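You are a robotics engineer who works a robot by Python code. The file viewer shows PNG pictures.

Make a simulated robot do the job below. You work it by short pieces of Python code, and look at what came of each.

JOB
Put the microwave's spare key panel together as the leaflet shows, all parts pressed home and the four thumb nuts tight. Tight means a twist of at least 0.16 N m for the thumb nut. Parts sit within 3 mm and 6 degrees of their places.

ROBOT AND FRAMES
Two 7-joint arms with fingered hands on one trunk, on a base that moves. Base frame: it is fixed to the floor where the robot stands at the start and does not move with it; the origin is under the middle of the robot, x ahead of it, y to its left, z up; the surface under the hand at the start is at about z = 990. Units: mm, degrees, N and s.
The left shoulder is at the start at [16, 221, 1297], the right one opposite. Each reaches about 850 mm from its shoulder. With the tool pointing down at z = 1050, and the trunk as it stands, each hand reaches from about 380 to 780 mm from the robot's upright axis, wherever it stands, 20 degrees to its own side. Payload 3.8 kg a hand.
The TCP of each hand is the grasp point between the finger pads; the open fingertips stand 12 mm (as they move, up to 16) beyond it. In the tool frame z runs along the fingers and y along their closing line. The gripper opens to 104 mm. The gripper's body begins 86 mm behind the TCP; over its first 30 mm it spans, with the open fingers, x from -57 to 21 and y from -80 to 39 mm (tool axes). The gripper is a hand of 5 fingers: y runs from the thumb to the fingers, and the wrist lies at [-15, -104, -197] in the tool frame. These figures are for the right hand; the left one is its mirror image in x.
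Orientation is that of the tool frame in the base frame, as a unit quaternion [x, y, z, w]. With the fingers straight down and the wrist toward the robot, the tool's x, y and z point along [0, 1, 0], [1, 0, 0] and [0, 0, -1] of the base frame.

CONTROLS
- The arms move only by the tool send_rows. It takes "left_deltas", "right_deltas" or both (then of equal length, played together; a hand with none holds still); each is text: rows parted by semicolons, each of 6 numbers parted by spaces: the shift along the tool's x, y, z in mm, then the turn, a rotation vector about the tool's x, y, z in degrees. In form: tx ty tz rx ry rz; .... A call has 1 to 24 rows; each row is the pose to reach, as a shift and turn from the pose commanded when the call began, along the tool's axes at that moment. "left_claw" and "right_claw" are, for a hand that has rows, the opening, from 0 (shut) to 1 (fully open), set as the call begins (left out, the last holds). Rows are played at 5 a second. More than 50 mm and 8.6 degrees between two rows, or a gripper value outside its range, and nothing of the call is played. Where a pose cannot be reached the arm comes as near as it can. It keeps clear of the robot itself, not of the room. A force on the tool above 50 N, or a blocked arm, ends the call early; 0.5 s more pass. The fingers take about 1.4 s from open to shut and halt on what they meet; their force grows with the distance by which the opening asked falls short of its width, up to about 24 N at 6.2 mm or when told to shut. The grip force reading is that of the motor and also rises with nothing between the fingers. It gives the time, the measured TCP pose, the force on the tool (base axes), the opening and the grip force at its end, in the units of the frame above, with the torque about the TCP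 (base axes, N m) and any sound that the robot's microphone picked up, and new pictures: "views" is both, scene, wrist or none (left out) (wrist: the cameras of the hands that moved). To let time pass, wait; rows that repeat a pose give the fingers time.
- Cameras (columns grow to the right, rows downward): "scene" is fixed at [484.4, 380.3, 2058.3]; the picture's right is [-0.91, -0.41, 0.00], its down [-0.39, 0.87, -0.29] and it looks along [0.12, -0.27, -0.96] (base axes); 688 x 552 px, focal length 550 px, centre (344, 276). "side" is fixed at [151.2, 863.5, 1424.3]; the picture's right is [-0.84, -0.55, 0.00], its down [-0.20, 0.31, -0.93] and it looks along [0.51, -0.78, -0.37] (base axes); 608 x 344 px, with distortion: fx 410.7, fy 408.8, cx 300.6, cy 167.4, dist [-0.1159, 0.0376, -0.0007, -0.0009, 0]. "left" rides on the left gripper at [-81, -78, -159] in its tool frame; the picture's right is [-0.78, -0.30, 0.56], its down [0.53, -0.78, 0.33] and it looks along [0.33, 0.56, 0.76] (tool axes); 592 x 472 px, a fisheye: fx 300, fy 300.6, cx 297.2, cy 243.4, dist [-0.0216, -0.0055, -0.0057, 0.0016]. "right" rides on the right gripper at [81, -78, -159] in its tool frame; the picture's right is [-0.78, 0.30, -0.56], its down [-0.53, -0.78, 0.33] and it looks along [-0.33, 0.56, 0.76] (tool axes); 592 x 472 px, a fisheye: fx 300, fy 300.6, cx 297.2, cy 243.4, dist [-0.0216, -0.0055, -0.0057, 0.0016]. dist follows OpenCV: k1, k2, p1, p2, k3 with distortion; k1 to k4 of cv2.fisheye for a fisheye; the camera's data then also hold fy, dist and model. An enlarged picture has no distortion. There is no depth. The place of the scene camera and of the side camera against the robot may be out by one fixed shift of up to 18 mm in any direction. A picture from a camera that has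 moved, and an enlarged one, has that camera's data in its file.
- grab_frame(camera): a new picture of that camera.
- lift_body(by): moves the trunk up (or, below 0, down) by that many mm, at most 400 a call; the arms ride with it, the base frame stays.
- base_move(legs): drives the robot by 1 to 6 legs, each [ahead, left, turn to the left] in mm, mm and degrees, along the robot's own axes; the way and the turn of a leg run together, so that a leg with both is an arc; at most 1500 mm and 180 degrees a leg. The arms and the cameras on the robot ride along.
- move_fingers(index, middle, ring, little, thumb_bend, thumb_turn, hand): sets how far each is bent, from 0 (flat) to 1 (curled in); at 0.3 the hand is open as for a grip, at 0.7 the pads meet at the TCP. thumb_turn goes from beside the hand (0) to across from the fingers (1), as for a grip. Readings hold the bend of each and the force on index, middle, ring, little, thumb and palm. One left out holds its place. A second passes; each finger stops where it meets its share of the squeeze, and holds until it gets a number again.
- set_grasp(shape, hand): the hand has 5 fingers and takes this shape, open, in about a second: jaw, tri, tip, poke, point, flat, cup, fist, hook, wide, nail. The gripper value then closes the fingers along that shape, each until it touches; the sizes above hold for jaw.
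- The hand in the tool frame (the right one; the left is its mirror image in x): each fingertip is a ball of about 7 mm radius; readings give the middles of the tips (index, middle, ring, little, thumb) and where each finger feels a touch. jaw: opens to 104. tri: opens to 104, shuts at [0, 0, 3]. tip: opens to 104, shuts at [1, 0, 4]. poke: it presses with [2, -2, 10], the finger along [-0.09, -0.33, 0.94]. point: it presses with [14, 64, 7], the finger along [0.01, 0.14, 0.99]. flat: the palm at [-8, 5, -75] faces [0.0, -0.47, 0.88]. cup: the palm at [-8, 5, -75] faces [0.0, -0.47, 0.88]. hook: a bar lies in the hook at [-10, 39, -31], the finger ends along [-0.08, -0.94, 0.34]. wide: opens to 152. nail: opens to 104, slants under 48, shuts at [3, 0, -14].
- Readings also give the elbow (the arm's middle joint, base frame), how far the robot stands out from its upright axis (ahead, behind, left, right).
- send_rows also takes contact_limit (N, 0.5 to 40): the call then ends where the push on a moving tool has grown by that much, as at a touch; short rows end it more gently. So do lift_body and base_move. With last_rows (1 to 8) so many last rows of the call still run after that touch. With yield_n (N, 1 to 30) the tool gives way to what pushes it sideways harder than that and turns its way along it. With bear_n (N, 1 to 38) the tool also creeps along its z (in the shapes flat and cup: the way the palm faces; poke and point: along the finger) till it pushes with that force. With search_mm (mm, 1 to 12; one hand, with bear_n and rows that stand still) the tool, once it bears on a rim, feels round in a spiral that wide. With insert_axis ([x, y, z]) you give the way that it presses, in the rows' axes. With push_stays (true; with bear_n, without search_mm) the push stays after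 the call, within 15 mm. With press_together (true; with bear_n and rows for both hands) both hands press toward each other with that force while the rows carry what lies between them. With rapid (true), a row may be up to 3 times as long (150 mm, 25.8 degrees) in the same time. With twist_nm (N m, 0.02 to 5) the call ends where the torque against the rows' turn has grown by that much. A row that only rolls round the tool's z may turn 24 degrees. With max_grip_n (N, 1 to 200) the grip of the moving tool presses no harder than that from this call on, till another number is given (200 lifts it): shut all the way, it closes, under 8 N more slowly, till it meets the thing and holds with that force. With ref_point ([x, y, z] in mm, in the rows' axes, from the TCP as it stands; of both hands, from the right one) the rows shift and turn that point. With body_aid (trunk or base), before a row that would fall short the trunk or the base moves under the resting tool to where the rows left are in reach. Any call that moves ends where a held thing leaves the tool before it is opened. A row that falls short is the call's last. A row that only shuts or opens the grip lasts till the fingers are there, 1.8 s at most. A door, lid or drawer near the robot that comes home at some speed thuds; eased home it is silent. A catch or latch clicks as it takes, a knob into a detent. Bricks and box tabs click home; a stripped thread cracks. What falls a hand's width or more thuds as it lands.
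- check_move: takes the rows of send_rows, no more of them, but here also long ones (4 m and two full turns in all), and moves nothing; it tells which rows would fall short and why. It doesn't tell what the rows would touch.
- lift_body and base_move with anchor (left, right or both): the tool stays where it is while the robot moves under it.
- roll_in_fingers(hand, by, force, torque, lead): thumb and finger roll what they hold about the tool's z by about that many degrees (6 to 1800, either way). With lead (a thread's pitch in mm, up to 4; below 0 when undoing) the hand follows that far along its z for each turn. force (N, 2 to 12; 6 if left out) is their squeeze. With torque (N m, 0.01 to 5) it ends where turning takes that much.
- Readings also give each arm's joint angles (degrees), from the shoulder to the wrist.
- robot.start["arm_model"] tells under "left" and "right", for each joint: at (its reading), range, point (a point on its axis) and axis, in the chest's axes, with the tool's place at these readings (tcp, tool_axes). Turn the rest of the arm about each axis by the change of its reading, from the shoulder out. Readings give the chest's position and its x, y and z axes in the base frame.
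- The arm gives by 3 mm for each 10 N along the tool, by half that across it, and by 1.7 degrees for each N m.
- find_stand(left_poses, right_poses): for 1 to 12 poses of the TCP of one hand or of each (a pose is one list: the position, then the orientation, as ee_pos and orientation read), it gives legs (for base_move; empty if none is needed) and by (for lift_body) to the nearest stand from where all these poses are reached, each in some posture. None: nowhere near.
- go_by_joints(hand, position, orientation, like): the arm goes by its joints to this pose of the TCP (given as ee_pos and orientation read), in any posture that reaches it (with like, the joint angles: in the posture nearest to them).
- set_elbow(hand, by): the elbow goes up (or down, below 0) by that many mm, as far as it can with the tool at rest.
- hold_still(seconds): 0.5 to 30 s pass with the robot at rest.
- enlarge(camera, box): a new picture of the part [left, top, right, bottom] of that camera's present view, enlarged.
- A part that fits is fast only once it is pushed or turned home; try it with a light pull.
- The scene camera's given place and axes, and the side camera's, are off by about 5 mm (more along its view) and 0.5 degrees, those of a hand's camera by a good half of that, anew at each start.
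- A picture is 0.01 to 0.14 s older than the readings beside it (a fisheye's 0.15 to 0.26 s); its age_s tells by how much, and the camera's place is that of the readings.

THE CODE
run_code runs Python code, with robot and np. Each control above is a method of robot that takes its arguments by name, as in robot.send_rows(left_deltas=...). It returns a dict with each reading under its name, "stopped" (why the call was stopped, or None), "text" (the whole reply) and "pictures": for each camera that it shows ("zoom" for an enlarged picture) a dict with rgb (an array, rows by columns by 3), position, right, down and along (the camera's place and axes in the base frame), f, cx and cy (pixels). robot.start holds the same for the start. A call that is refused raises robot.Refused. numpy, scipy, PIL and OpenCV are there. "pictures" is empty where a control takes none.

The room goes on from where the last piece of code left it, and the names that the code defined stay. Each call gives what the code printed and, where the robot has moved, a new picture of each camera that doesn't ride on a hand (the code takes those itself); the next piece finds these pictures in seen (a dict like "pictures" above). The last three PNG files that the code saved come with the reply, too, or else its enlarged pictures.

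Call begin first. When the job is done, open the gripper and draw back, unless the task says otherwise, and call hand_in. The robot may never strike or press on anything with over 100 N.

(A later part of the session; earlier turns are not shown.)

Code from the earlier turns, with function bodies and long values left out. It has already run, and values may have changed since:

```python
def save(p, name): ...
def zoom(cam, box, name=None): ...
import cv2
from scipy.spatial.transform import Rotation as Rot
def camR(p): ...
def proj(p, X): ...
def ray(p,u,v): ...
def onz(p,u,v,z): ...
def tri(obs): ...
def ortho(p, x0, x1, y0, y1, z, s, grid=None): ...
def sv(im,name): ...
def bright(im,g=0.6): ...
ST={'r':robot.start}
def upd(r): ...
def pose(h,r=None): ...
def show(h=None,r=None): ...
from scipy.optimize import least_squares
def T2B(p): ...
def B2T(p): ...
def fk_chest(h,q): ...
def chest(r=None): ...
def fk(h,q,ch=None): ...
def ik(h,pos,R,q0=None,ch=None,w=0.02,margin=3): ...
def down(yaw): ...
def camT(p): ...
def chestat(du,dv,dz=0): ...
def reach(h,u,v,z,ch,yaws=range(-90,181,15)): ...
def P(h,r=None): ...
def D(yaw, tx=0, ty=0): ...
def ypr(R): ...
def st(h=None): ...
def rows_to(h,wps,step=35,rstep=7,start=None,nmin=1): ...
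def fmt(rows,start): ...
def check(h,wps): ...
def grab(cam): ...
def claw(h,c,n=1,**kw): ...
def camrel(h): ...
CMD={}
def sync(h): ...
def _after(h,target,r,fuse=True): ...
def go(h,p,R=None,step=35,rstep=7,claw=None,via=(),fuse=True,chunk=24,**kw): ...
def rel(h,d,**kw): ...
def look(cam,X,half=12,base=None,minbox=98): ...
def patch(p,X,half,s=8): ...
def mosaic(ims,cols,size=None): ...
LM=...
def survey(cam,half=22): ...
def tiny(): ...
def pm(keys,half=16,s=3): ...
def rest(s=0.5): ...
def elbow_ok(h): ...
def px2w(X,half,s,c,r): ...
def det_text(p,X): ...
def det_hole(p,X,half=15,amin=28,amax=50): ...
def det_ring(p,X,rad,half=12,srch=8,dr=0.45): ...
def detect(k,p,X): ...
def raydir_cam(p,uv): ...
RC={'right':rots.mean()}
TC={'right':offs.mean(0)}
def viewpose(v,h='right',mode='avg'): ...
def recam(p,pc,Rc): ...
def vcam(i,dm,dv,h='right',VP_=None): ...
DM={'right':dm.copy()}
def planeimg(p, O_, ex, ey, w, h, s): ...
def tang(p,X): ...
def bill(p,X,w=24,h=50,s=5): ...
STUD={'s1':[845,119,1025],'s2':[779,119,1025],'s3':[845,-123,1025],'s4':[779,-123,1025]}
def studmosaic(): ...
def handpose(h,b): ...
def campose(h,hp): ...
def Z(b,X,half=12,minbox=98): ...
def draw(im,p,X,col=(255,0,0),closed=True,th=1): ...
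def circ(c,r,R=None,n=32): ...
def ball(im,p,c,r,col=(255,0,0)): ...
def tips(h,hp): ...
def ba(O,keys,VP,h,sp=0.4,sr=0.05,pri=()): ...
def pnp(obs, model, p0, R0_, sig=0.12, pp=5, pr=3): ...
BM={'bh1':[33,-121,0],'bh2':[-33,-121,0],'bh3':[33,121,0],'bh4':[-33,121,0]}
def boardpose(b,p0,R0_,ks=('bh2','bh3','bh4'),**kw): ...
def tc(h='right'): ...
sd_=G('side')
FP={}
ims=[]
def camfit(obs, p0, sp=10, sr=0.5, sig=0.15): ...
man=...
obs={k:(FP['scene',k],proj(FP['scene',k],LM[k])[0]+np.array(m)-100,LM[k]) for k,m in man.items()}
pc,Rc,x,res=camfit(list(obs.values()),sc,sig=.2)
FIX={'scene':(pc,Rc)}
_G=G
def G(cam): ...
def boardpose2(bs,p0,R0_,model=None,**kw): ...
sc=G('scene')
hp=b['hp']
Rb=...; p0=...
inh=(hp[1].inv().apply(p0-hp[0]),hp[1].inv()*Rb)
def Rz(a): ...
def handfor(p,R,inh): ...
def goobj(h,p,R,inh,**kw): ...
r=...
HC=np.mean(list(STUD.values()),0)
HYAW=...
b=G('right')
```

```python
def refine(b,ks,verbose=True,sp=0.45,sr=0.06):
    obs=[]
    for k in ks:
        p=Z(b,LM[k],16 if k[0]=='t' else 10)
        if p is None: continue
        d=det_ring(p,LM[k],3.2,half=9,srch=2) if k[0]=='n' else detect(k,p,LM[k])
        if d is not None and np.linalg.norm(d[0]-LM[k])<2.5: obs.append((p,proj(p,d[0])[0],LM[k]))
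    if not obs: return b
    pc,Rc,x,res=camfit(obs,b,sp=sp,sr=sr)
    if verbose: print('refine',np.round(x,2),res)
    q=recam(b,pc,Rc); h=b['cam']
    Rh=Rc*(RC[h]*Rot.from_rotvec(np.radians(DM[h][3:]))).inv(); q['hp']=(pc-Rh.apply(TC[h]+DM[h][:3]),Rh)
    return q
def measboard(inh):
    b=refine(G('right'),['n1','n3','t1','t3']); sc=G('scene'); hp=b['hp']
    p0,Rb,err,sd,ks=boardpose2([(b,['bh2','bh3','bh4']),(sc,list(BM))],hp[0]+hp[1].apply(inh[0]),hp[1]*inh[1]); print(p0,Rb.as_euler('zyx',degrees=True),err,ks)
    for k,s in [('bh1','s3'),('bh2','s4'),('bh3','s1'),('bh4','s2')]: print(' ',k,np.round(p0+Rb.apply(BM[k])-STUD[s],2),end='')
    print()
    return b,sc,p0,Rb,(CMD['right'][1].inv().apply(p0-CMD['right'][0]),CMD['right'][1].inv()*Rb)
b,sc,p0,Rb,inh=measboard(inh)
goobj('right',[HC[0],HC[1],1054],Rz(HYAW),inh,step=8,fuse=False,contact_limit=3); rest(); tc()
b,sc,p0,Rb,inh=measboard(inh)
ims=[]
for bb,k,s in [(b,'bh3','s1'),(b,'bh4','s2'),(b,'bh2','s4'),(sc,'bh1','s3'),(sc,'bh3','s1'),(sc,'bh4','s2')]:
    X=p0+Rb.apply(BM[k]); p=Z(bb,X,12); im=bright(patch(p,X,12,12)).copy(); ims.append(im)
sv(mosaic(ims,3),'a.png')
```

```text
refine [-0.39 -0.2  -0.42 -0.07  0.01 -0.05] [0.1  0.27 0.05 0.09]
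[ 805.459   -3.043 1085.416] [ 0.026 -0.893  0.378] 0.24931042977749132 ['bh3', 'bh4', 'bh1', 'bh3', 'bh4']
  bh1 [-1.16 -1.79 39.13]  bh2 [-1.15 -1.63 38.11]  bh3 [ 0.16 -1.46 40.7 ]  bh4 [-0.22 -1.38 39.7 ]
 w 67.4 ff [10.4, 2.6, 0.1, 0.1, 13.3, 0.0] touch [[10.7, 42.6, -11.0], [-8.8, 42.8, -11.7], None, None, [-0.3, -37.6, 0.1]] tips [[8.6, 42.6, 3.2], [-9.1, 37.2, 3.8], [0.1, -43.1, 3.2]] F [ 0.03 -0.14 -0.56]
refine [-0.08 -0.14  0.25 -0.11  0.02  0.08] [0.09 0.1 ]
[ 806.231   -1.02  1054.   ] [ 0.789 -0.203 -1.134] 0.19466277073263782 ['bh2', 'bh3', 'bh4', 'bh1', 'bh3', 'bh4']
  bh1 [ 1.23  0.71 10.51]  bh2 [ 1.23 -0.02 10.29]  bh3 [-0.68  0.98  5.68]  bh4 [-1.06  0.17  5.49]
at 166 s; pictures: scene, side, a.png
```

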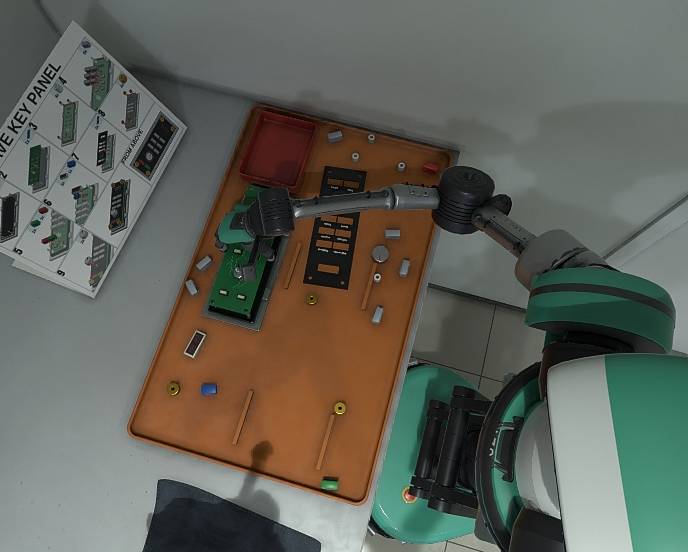

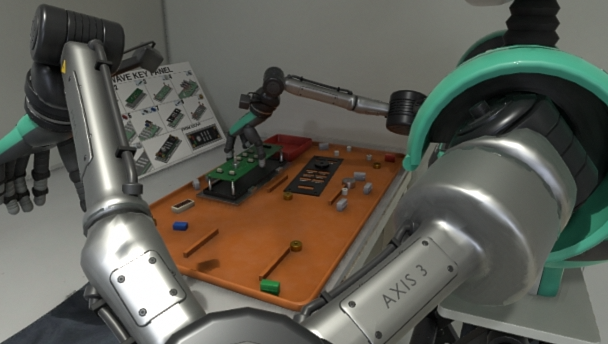

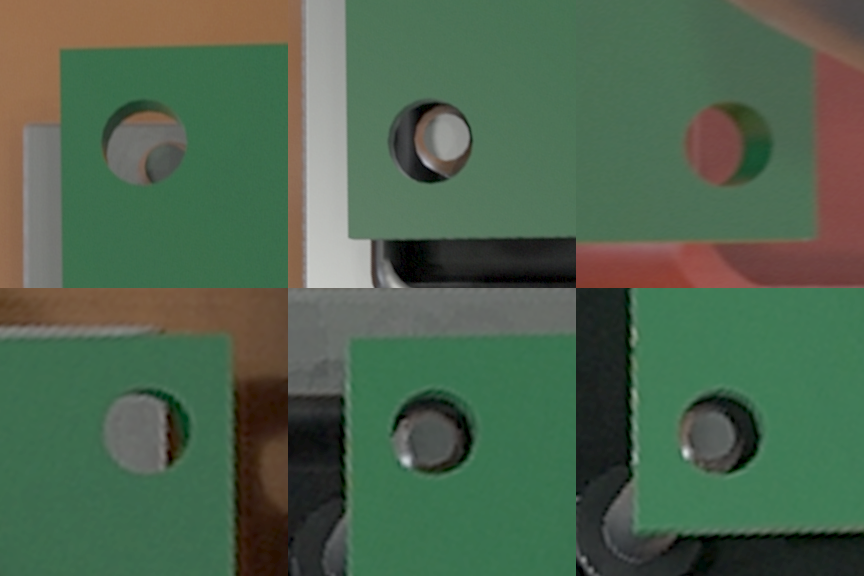

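```python
def det_rim(p,X,rad,Rn=None,srch=3,s=12,ref=None):
    # circle on a plane: the ring where the colour leaves that of the surrounding face
    half=rad+srch+2.2; ex=np.array([0,-1,0.]);ey=np.array([1,0,0.])
    if Rn is not None: M=Rn.as_matrix(); ex,ey=-M[:,1],M[:,0]
    im=cv2.GaussianBlur(planeimg(p,X,ex,ey,2*half,2*half,s).astype(np.float32),(0,0),1.0); N=im.shape[0]
    ang=np.arange(60)*2*np.pi/60; g=np.arange(-srch,srch+.01,.25)
    def samp(cx,cy,r):
        return cv2.remap(im,((half+cx[:,None]+r*np.cos(ang))*s-.5).astype(np.float32),((half-cy[:,None]-r*np.sin(ang))*s-.5).astype(np.float32),cv2.INTER_LINEAR,borderMode=cv2.BORDER_REPLICATE)
    def score(cx,cy):
        o=samp(cx,cy,rad+.3); return (np.minimum(np.abs(o-samp(cx,cy,rad-.3)).sum(2),35)-np.minimum(np.abs(o-samp(cx,cy,rad+.9)).sum(2),35)).mean(1)
    CX,CY=[a.ravel() for a in np.meshgrid(g,g)]; sc_=score(CX,CY); i=sc_.argmax(); c=np.array([CX[i],CY[i]]); best=sc_[i]
    rs=np.arange(rad+.9,rad-.9,-.05)
    for it in range(2):
        pr=np.array([samp(c[:1],c[1:],r)[0] for r in rs]); d=np.abs(pr-pr[:5].mean(0)).sum(2); pts=[]
        for j in range(60):
            top=d[:,j].max()
            if top<14: continue
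            thr=min(top/2,30); k=np.argmax(d[:,j]>thr); pts.append(c+rs[k]*np.array([np.cos(ang[j]),np.sin(ang[j])]))
        if len(pts)<20: return None
        pts=np.array(pts); sol=least_squares(lambda x:np.linalg.norm(pts-x[:2],axis=1)-x[2],np.r_[c,rad],loss='cauchy',f_scale=.1); c=sol.x[:2]
    return np.asarray(X)+c[0]*ex+c[1]*ey,float(best),float(sol.x[2]),len(pts)
def boardpose2(bs,p0,R0_,model=None,rad=3.5,vb=False,**kw):
    obs=[]; model=model or BM
    for b,ks in bs:
        for k in ks:
            X=p0+R0_.apply(model[k]); p=Z(b,X,12)
            d=det_rim(p,X,rad,R0_,srch=4) if p else None
            if vb and d: print('   ',b['cam'],k,np.round(d[0]-X,2),np.round(d[1:],2))
            if d is not None and d[1]>12 and abs(d[2]-rad)<.45: obs.append((p,proj(p,d[0])[0],k))
    return pnp(obs,model,p0,R0_,**kw)+([o[2] for o in obs],)
b,sc,p0,Rb,inh=measboard(inh)
goobj('right',[HC[0],HC[1],1053],Rz(HYAW),inh,step=8,fuse=False,contact_limit=3); rest(); tc()
b,sc,p0,Rb,inh=measboard(inh); tiny()
```

```text
refine [-0.08 -0.14  0.25 -0.11  0.02  0.08] [0.09 0.1 ]
[ 806.169   -1.037 1054.388] [ 0.759 -0.183 -1.208] 0.1864802682689337 ['bh2', 'bh3', 'bh4', 'bh1', 'bh3', 'bh4']
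  bh1 [ 1.1   0.68 11.04]  bh2 [ 1.11 -0.01 10.85]  bh3 [-0.67  0.94  5.9 ]  bh4 [-1.06  0.17  5.74]
 w 67.4 ff [10.6, 2.7, 0.0, 0.0, 13.1, 0.1] touch [[9.6, 42.9, -10.8], [-8.6, 42.6, -10.7], None, None, [0.6, -38.5, 0.5]] tips [[8.6, 42.6, 3.2], [-9.1, 37.2, 3.8], [0.1, -43.1, 3.2]] F [ 0.3  -0.1  -1.13]
refine [-0.5  -0.03 -0.07 -0.15  0.01  0.01] [0.06 0.08]
[ 805.757   -1.86  1052.99 ] [ 0.252 -0.002 -0.267] 0.15285781931107323 ['bh2', 'bh3', 'bh4', 'bh1', 'bh3', 'bh4']
  bh1 [-0.38 -0.48  7.55]  bh2 [-0.38 -0.58  7.55]  bh3 [-0.01 -0.14  6.4 ]  bh4 [-0.4  -0.33  6.43]
at 167 s; pictures: scene, side, t.png
```

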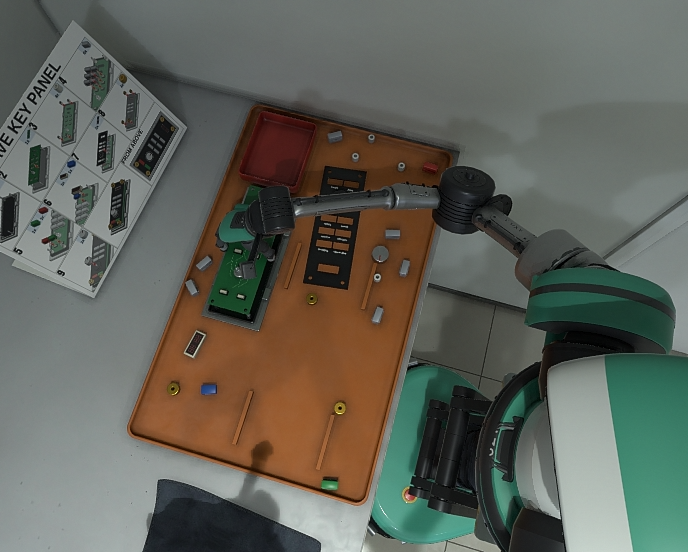

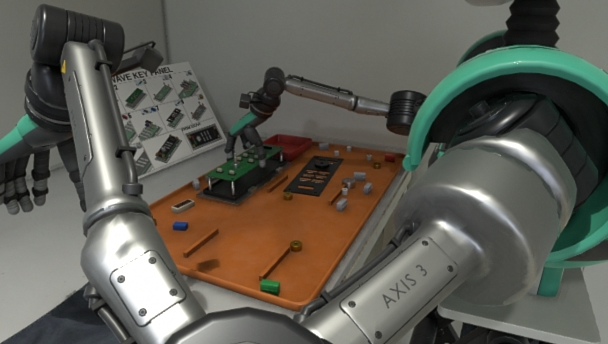

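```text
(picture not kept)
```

```python
rel('right',[0.2,0.3,-2],fuse=False)
r=rel('right',[0,0,-11],step=1.5,fuse=False,contact_limit=2.5); rest(); tc(); st('right')
b=G('right'); sc=G('scene'); hp=CMD['right']; p0=hp[0]+hp[1].apply(inh[0]); print(p0)
ims=[]
for bb,k,s in [(b,'bh3','s1'),(b,'bh4','s2'),(b,'bh2','s4'),(sc,'bh1','s3'),(sc,'bh3','s1'),(sc,'bh4','s2')]:
    X=p0+Rb.apply(BM[k]); p=Z(bb,X,12); im=bright(patch(p,X,12,10)).copy(); ims.append(im)
sv(mosaic(ims,3),'a.png')
```

```text
STOPPED: stopped in row 6 (right hand): the force on the tool changed by as much as was asked; the commanded pose now lies on the row's line, as far along as the tool got
 w 66.5 ff [11.0, 2.6, 0.0, 0.0, 13.5, 0.0] touch [[9.2, 42.6, -12.2], [-9.6, 43.7, -10.8], None, None, [0.9, -38.8, -0.2]] tips [[8.3, 41.8, 3.7], [-9.1, 37.2, 3.8], [0.1, -43.1, 3.2]] F [ 0.42  0.07 -0.51]
right T[ 803.6    4.7 1041. ] yaw -2.4 lean[-8.6  0.9] F[-0.1  0.7 -0.4] M[0.03 0.03 0.02] w 66.5 ff [11.0, 2.6, 0.0, 0.0, 13.5, 0.0] J[ 56  40 -46  84  46 -81  32] elb[ 442 -148 1176]
[ 805.534   -1.704 1047.013]
at 170 s; pictures: scene, side, a.png
```

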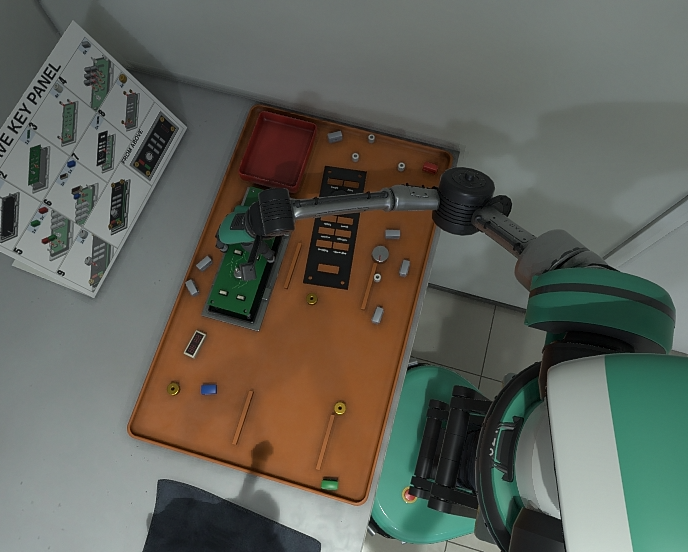

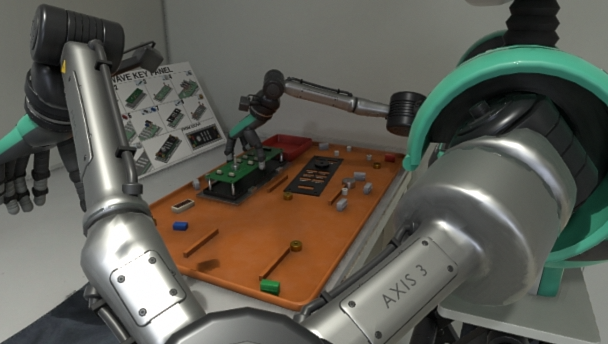

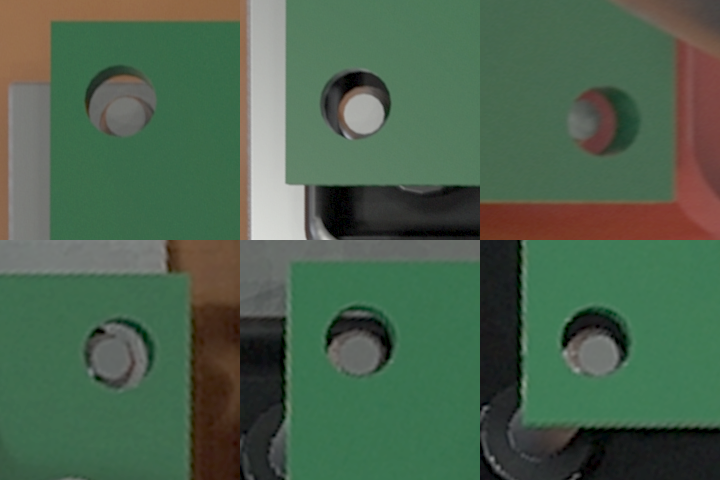

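```python
b,sc,p0,Rb,inh=measboard(inh)
goobj('right',[HC[0],HC[1],p0[2]],Rz(HYAW),inh,step=8,fuse=False); rest(); tc()
b,sc,p0,Rb,inh=measboard(inh); tiny()
```

```text
refine [-0.04  0.32  0.02 -0.   -0.01  0.02] [0.01 0.03]
[ 806.358   -1.282 1047.688] [-0.104 -0.243 -0.236] 0.3223155108008484 ['bh2', 'bh3', 'bh4', 'bh1', 'bh3', 'bh4']
  bh1 [-0.53 -0.1   2.32]  bh2 [-0.53  0.2   2.05]  bh3 [1.34 0.23 1.3 ]  bh4 [0.95 0.46 1.05]
 w 66.5 ff [11.2, 2.4, 0.1, 0.0, 13.4, 0.1] touch [[9.3, 42.8, -11.8], [-9.2, 43.0, -11.7], None, None, [0.5, -39.3, 0.6]] tips [[8.3, 41.8, 3.7], [-9.1, 37.2, 3.8], [0.1, -43.1, 3.2]] F [-0.33  0.51 -0.5 ]
refine [-0.68  0.58  0.68 -0.03 -0.04  0.04] [0.03 0.09]
[ 805.551   -1.913 1047.196] [ 0.363 -0.155 -0.418] 0.1435739799414364 ['bh2', 'bh3', 'bh4', 'bh1', 'bh3', 'bh4']
  bh1 [-0.35 -0.46  2.17]  bh2 [-0.35 -0.69  1.99]  bh3 [-0.45 -0.13  0.37]  bh4 [-0.84 -0.45  0.23]
at 171 s; pictures: scene, side, t.png
```

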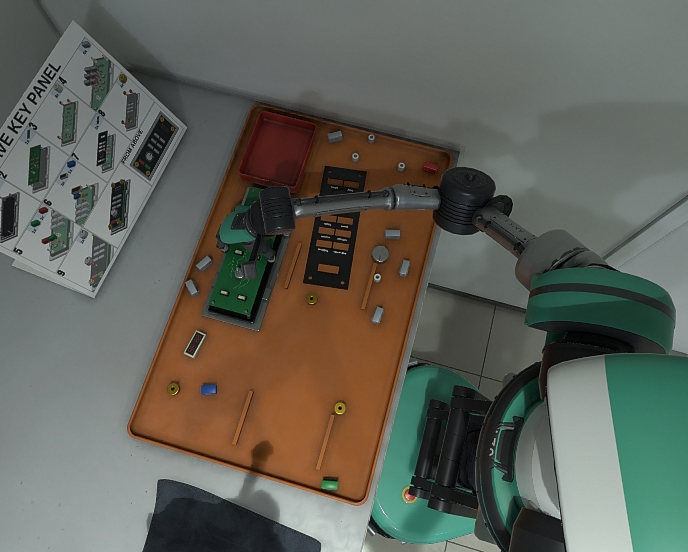

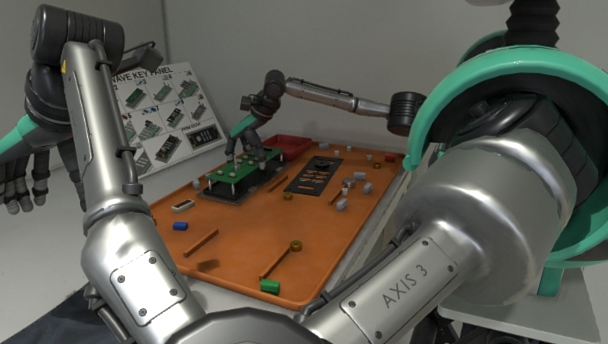

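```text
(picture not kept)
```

```python
r=rel('right',[0.3,0.3,-1],fuse=False)
r=rel('right',[0,0,-8],step=1.5,fuse=False,contact_limit=3); rest(); tc(); st('right')
def holeview(p0):
    b=G('right'); sc=G('scene'); ims=[]
    for bb,k,s in [(b,'bh3','s1'),(b,'bh4','s2'),(b,'bh2','s4'),(sc,'bh1','s3')]:
        X=p0+Rb.apply(BM[k]); p=Z(bb,X,12); im=bright(patch(p,X,12,10)).copy(); ims.append(im)
    sv(mosaic(ims,4),'a.png')
hp=CMD['right']; p0=hp[0]+hp[1].apply(inh[0]); print(p0); holeview(p0)
```

```text
w 67.4 ff [10.9, 2.6, 0.0, 0.0, 13.5, 0.0] touch [[9.8, 42.5, -11.3], [-8.5, 42.8, -12.7], None, None, [0.3, -38.1, 0.0]] tips [[8.8, 43.1, 3.8], [-9.1, 37.2, 3.8], [0.1, -43.1, 3.2]] F [-0.16  0.03 -0.83]
right T[ 803.5    4.3 1031.9] yaw -1.9 lean[-8.6  1.3] F[-0.2 -0.8 -0.7] M[ 0.02  0.03 -0.01] w 67.4 ff [10.9, 2.6, 0.0, 0.0, 13.5, 0.0] J[ 56  40 -46  84  46 -80  31] elb[ 438 -147 1174]
[ 805.851   -1.613 1038.196]
at 173 s; pictures: scene, side, a.png
```

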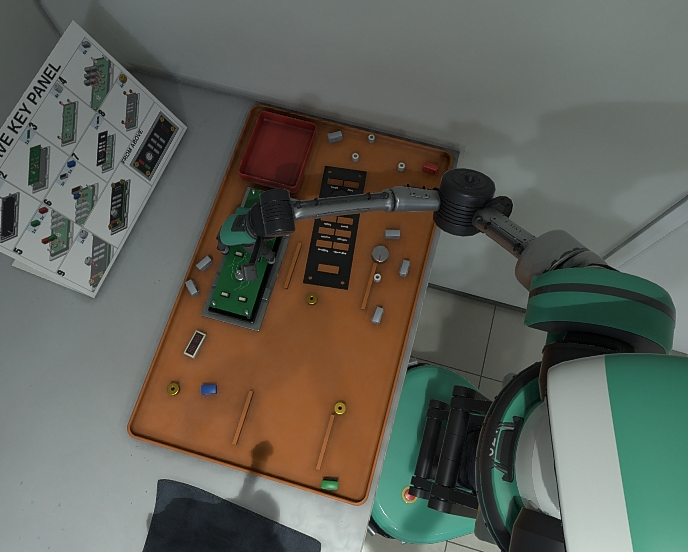

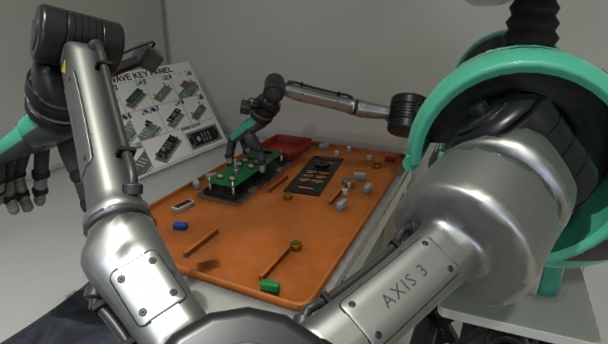

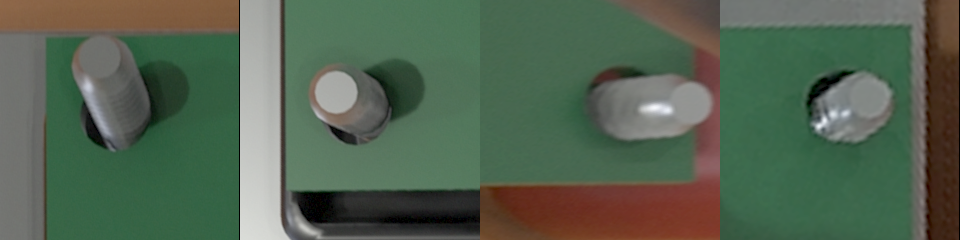

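```python
r=rel('right',[0,0,-10],step=1.5,fuse=False,contact_limit=2.5); rest(); tc(); st('right')
rel('right',[0,0,1.0],fuse=False)
for c_ in [0.66,0.71,0.75,0.79,0.83,0.88,0.96]:
    r=claw('right',c_,2); print(c_,r['right_gripper_width'],r['right_finger forces'],r.get('right_touch'),r.get('sound'),r['right_contact_force'])
rest(); sd_=G('side'); p=Z(sd_,[806,30,1020],70); sv(bright(p['rgb']),'a.png')
b=G('right'); sv(bright(b['rgb']),'b.png')
```

```text
STOPPED: stopped in row 5 (right hand): the force on the tool changed by as much as was asked; the commanded pose now lies on the row's line, as far along as the tool got
 w 67.1 ff [13.6, 2.1, 0.0, 0.1, 13.7, 0.1] touch [[8.8, 42.0, -11.2], [-9.1, 43.4, -11.6], None, None, [-0.2, -39.3, 0.4]] tips [[9.1, 42.2, 4.0], [-9.4, 35.6, 3.4], [0.1, -43.1, 3.2]] F [-0.5   0.07 -0.02]
right T[ 802.9    4.2 1029.3] yaw -1.9 lean[-8.6  1.3] F[-1.  -0.8  0.6] M[ 0.01 -0.08 -0.05] w 67.1 ff [13.6, 2.1, 0.0, 0.1, 13.7, 0.1] J[ 55  39 -46  84  46 -80  31] elb[ 438 -150 1175]
0.66 69.0 [5.5, 0.3, 0.1, 0.1, 1.3, 0.1] [[9.1, 44.9, -0.5], None, None, None, [0.0, -39.0, 0.3]] None [0.0, -0.2, 0.9]
0.71 71.5 [11.3, 0.0, 0.0, 0.0, 0.1, 0.1] [[7.0, 47.0, 3.0], None, None, None, None] None [-1.8, 0.1, 1.4]
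0.75 75.0 [25.0, 0.0, 0.1, 0.0, 0.0, 0.0] [[5.6, 49.2, 5.0], None, None, None, None] None [-4.7, -0.1, 3.8]
0.79 81.4 [36.1, 0.1, 0.0, 0.0, 0.1, 0.1] [[4.9, 51.5, 7.1], None, None, None, None] None [-4.4, -0.5, 4.4]
0.83 85.8 [0.0, 4.5, 0.0, 0.0, 0.0, 0.0] [None, [-12.4, 49.4, 8.4], None, None, None] None [-2.0, 0.3, 2.4]
0.88 88.8 [0.6, 8.7, 0.0, 0.0, 0.0, 0.1] [[8.8, 46.8, -1.2], [-11.9, 52.1, 9.1], None, None, None] None [-4.2, -0.8, 4.0]
0.96 97.4 [0.1, 0.3, 0.0, 0.0, 0.0, 0.0] None None [-0.3, 0.0, 1.4]
at 186 s; pictures: scene, side, a.png, b.png
```

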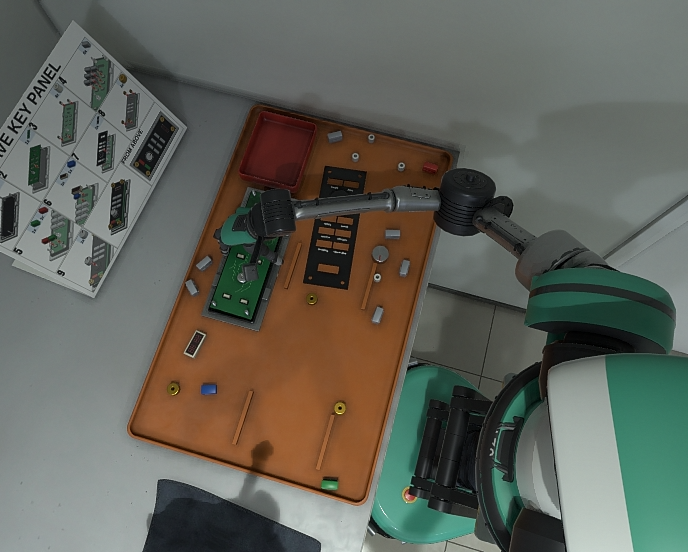

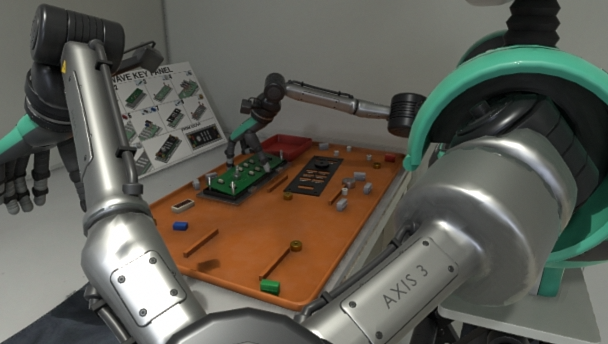

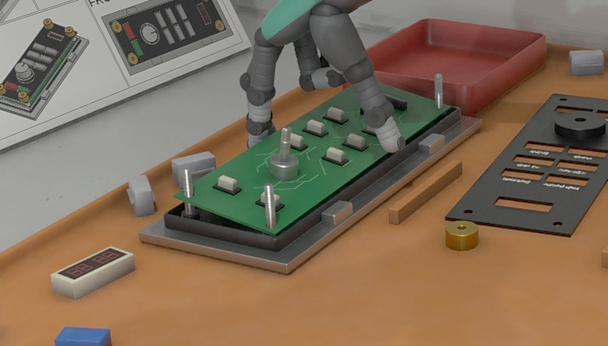

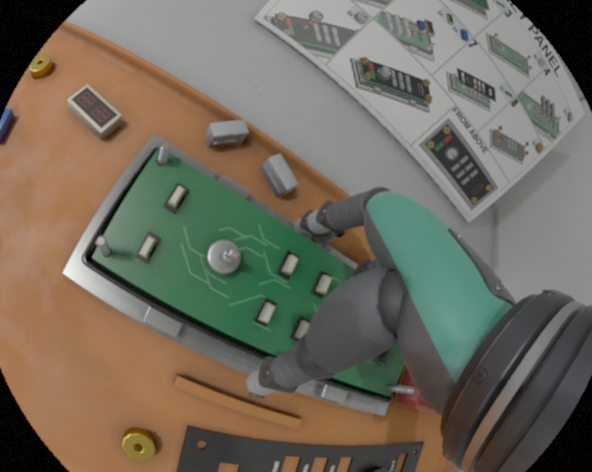

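```python
r=rel('right',[0,0,20],step=5,contact_limit=4); r=go('right',[790,0,1100],D(0)); rest(); st('right')
sd_=G('side'); p=Z(sd_,[806,10,1020],70); sv(bright(p['rgb']),'a.png')
b=G('right'); ims=[]
for k in STUD:
    p=Z(b,STUD[k]-[0,0,20],25)
    im=bright(bill(p,STUD[k]-[0,0,21],24,56,6)).copy()
    for z in range(-25,30,5): im[int((28-z)*6),:8]=(0,255,0); cv2.putText(im,str(25+z),(8,int((28-z)*6)+4),0,.35,(255,255,0),1)
    for x in(-3,3): im[::4,int((12+x)*6)]=(255,0,0)
    ims.append(im)
sv(mosaic(ims,4),'b.png')
```

```text
right T[ 790.3    0.5 1098.7] yaw 0.2 lean[-0.1 -0.1] F[-0.4 -0.4  0.3] M[-0.02 -0.03  0.02] w 97.0 ff [0.1, 0.0, 0.0, 0.0, 0.0, 0.1] J[ 55  46 -42  97  46 -81  33] elb[ 422 -172 1186]
at 188 s; pictures: scene, side, a.png, b.png
```

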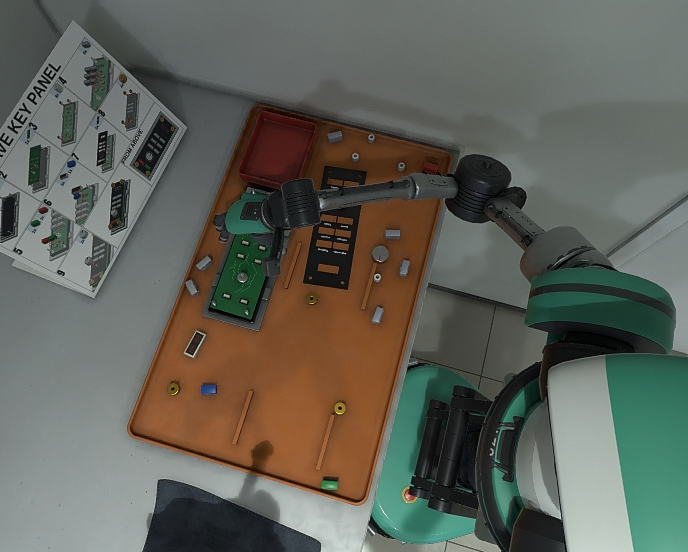

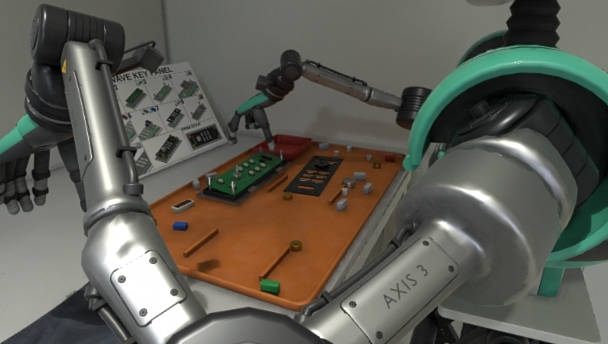

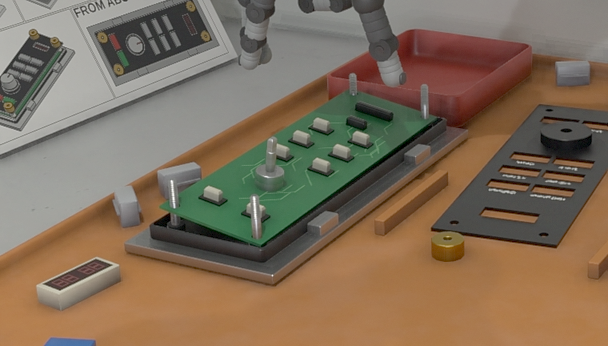

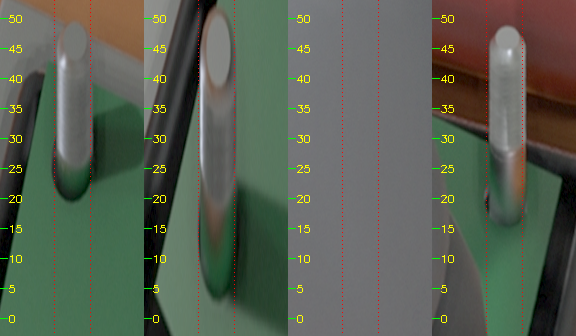

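```python
upd(robot.set_grasp(shape='poke',hand='right')); print(ST['r']['right_fingertips'])
def pokepose(X,R): return np.array(X,float)-R.apply([2,-2,10])
Rp=D(0)
go('right',pokepose([839,-1,1045],Rp),Rp)
r=go('right',pokepose([839,-1,1010],Rp),Rp,step=2,contact_limit=6); rest(); tc(); st('right'); print(r.get('sound'))
sd_=G('side'); p=Z(sd_,[806,10,1020],70); sv(bright(p['rgb']),'a.png')
```

```text
[[2.0, 5.4, 5.9], [-9.4, -3.1, -41.5], [-25.5, -7.4, -49.9], [-37.9, -7.2, -57.1], [9.2, 1.4, -38.3]]
STOPPED: stopped in row 18 (right hand): the force on the tool changed by as much as was asked; the commanded pose now lies on the row's line, as far along as the tool got
 w 0.0 ff [1.0, 0.1, 0.0, 0.0, 0.1, 0.0] touch [[5.1, 3.4, 11.2], None, None, None, None] tips [[1.7, 0.7, 2.9], [-8.6, -4.6, -46.8], [6.3, -3.1, -40.6]] F [ 0.46 -0.11  0.75]
right T[ 841.2   -1.5 1025.9] yaw 0.2 lean[-0.2 -0.2] F[0.1 0.4 1.4] M[ 0.02 -0.06  0.05] w 0.0 ff [1.0, 0.1, 0.0, 0.0, 0.1, 0.0] J[ 54  38 -45  80  41 -70  28] elb[ 438 -143 1167]
None
at 195 s; pictures: scene, side, a.png
```

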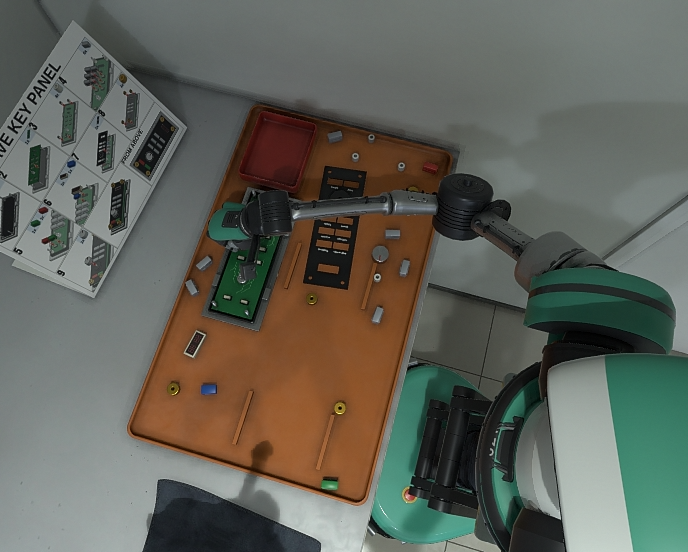

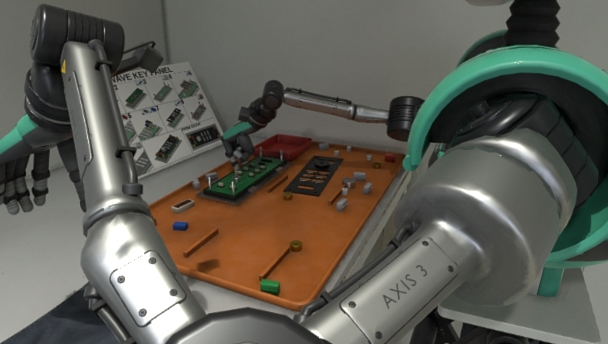

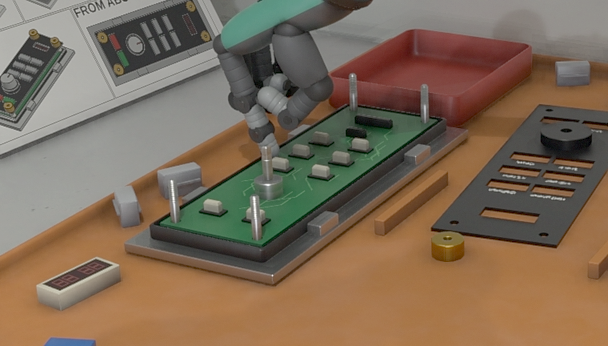

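```python
def snd(r):
    s=[l for l in r['text'].split('\n') if 'sound' in l.lower() or 'heard' in l.lower() or 'click' in l.lower()]
    if s: print('  SOUND',s)
_upd=upd
def upd(r):
    _upd(r); snd(r); return r
def pressat(X,zup,force=10,yaw=0,ztouch=None):
    Rp=D(yaw)
    go('right',pokepose([X[0],X[1],zup],Rp),Rp); go('right',pokepose([X[0],X[1],X[2]+6],Rp),Rp,step=12,contact_limit=3)
    r=go('right',pokepose([X[0],X[1],X[2]-6],Rp),Rp,step=1.5,contact_limit=2.5)
    z0=P('right')[0][2]
    r=upd(robot.send_rows(right_deltas='; '.join(['0 0 0 0 0 0']*7),bear_n=force,insert_axis=[0,0,1])); sync('right')
    p,R=P('right'); print('touch z',round(z0-10,1),'pressed tip',np.round(p+R.apply(r['right_fingertips'][0])-[0,0,7],1),'F',np.round(B2T(r['right_contact_force']),1),r['right_finger forces'])
    go('right',pokepose([X[0],X[1],zup],Rp),Rp)
rel('right',[0,0,45])
pressat([806,119,1015],1070)
pressat([806,-122,1015],1070)
print(ST['r']['text'][:300])
```

```text
STOPPED: stopped in row 6 (right hand): the force on the tool changed by as much as was asked; the commanded pose now lies on the row's line, as far along as the tool got
touch z 1015.2 pressed tip [ 808.6  119.6 1016.5] F [ 2.4 -0.   7.6] [7.8, 0.0, 0.0, 0.1, 0.1, 0.0]
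SHORT right 5.0 0.4
STOPPED: stopped in row 6 (right hand): the force on the tool changed by as much as was asked; the commanded pose now lies on the row's line, as far along as the tool got
touch z 1015.5 pressed tip [ 807.3 -122.1 1015.5] F [ 0.4 -1.3  8.3] [9.8, 0.1, 0.0, 0.0, 0.0, 0.1]
SHORT right 5.5 0.5
time_s: 213.2
left_ee_pos: [614.0, 664.5, 1200.4]
left_orientation: [0.657, 0.754, 0.001, 0.0]
left_contact_force: [0.1, 0.2, -1.2]
left_moment: [-0.02, -0.01, -0.01]
left_gripper_width: 103.7
left_gripper_force: 0.1
left_shape: jaw
left_bend: [0.3, 0.3, 0.3, 0.3, 0.3, 0.97]
left_finger forces: [0.0
at 213 s; pictures: scene, side
```

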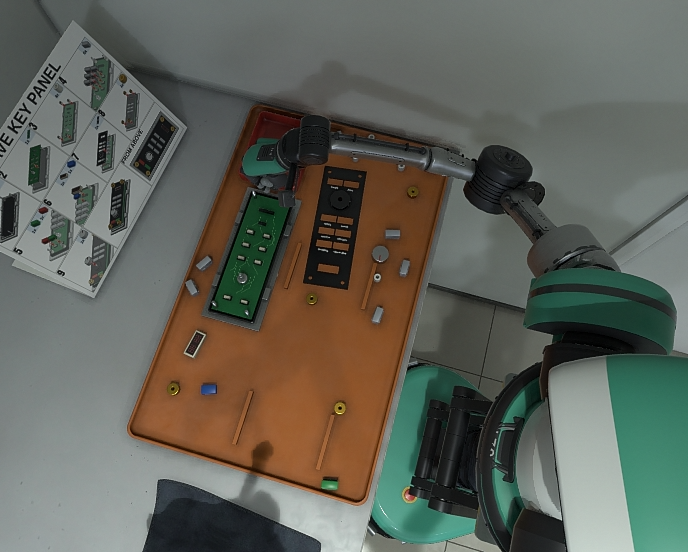

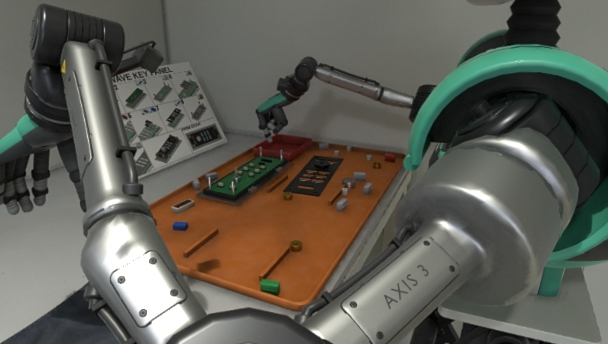

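```python
def retreat(h,dz,**kw):
    p,R=P(h); d=R.inv().apply([0,0,dz]); n=max(1,int(abs(dz)/8))
    r=upd(robot.send_rows(**{h+'_deltas':'; '.join('%.2f %.2f %.2f 0 0 0'%tuple(d*(i+1)/n) for i in range(n))},**kw)); rest(); sync(h); return r
def HB(x,y,z=0): return np.array([HC[0],HC[1],1015.5])+Rz(HYAW).apply([x,y,z])
FE={'disp':(0,-98),'rel':(0,-69),'k1':(17.5,-44),'k2':(-17.5,-44),'k3':(17.5,-15),'k4':(-17.5,-15),'k5':(17.5,14),'k6':(-17.5,14),'enc':(0,57),'red':(17.5,101),'green':(-17.5,101)}
BV=[]
for u,v,z,y in [(800,-130,1085,0),(840,-90,1085,30),(810,-20,1085,0),(800,60,1085,-35)]:
    go('right',[u,v,z],D(y),chunk=6); rest(); b=refine(G('right'),['n1','n3','t1','t3','t7'])
    BV.append({k:Z(b,HB(*xy,5),20) for k,xy in FE.items()}); BV[-1]['base']=b
ims=[]
for v in BV:
    for k,xy in FE.items():
        im=bright(patch(v[k],HB(*xy,0),18,3)).copy() if v[k] else np.zeros((108,108,3),np.uint8); cv2.putText(im,k,(2,10),0,.35,(255,255,0),1); ims.append(im)
sv(mosaic(ims,11),'a.png')
```

```text
refine [ 0.07  0.22 -0.22  0.04 -0.04 -0.01] [0.12 0.02 0.12]
refine [-0.44  0.35  0.08 -0.04 -0.02  0.07] [0.04 0.07 0.02]
refine [ 0.33  0.12 -0.68 -0.03  0.04  0.03] [0.08 0.07]
refine [ 0.16  0.3  -0.17  0.02 -0.08 -0.  ] [0.06 0.13 0.35]
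at 220 s; pictures: scene, side, a.png
```

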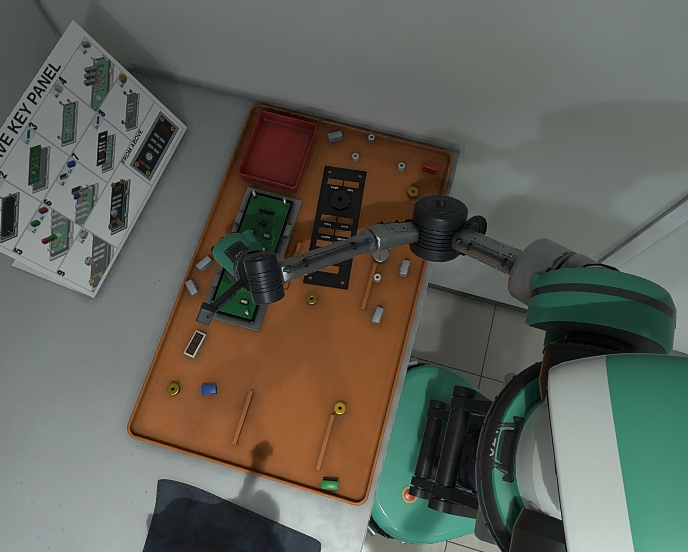

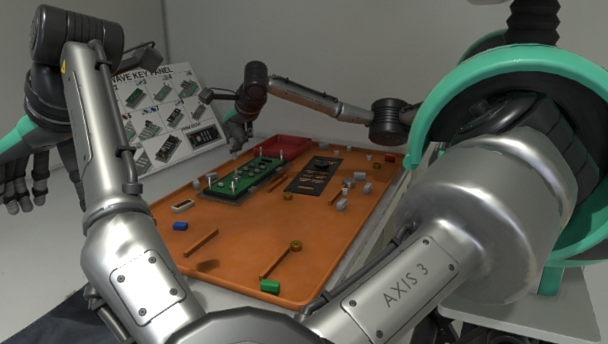

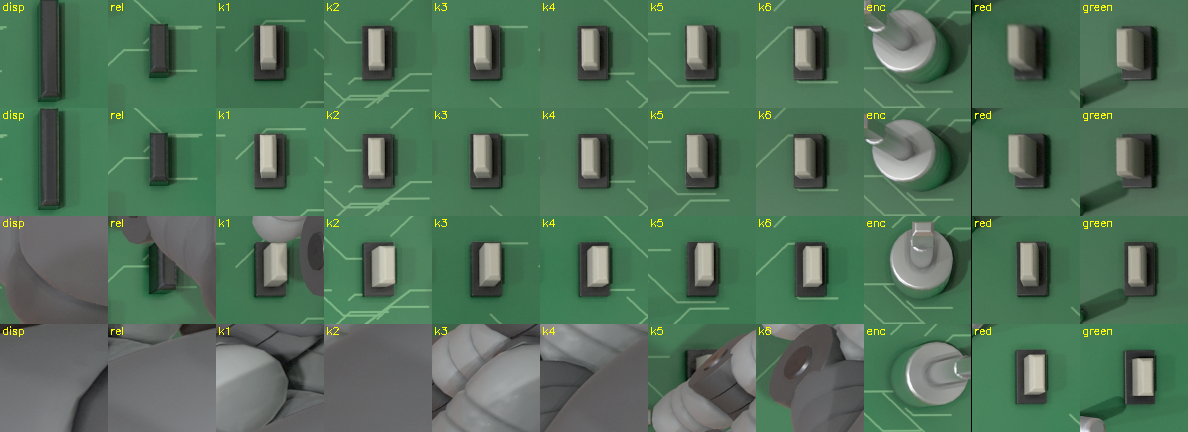

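```python
def boxpts(c,R,sx,sy,z0,z1):
    q=np.array([[1,1],[1,-1],[-1,-1],[-1,1]])*[sx/2,sy/2]
    return np.asarray(c)+R.apply(np.c_[q,[z0]*4]),np.asarray(c)+R.apply(np.c_[q,[z1]*4])
def drawbox(im,p,c,R,sx,sy,z0,z1,col=(255,0,0)):
    a,b=boxpts(c,R,sx,sy,z0,z1); draw(im,p,a,col); draw(im,p,b,col)
    for i in range(4): draw(im,p,np.array([a[i],b[i]]),col,False)
def vcamat(p,X,half,n=300,up=(0,0,1)):
    # a virtual pinhole at the same place that looks straight at X
    w=np.asarray(X,float)-p['position']; dist=np.linalg.norm(w); w/=dist; r=np.cross(w,up); r/=np.linalg.norm(r); d=np.cross(w,r)
    q=dict(position=p['position'],right=r,down=d,along=w,f=n/2*dist/half,cx=n/2-.5,cy=n/2-.5)
    q['rgb']=planeimg(p,X,r,-d,2*half,2*half,n/(2*half)+1e-9); return q
ims=[]
for i,k,z in [(0,'k3',4),(2,'k4',4),(0,'green',4),(3,'green',4),(0,'rel',3),(2,'rel',3),(0,'enc',20),(3,'enc',20)]:
    q=vcamat(BV[i][k],HB(*FE[k],z),13 if k!='enc' else 20,300); im=bright(q['rgb']).copy()
    if k=='enc':
        for zz,r_ in[(0,10),(11,10),(34,3)]: draw(im,q,circ(HB(*FE[k],zz),r_))
    elif k=='rel': drawbox(im,q,HB(*FE[k]),Rz(HYAW),16,6,0,5)
    else: drawbox(im,q,HB(*FE[k]),Rz(HYAW),12,5,2,8); draw(im,q,boxpts(HB(*FE[k]),Rz(HYAW),18,10,0,2)[1],(0,255,255))
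    ims.append(im)
sv(mosaic(ims,4),'a.png')
```

```text
at 220 s; pictures: a.png
```

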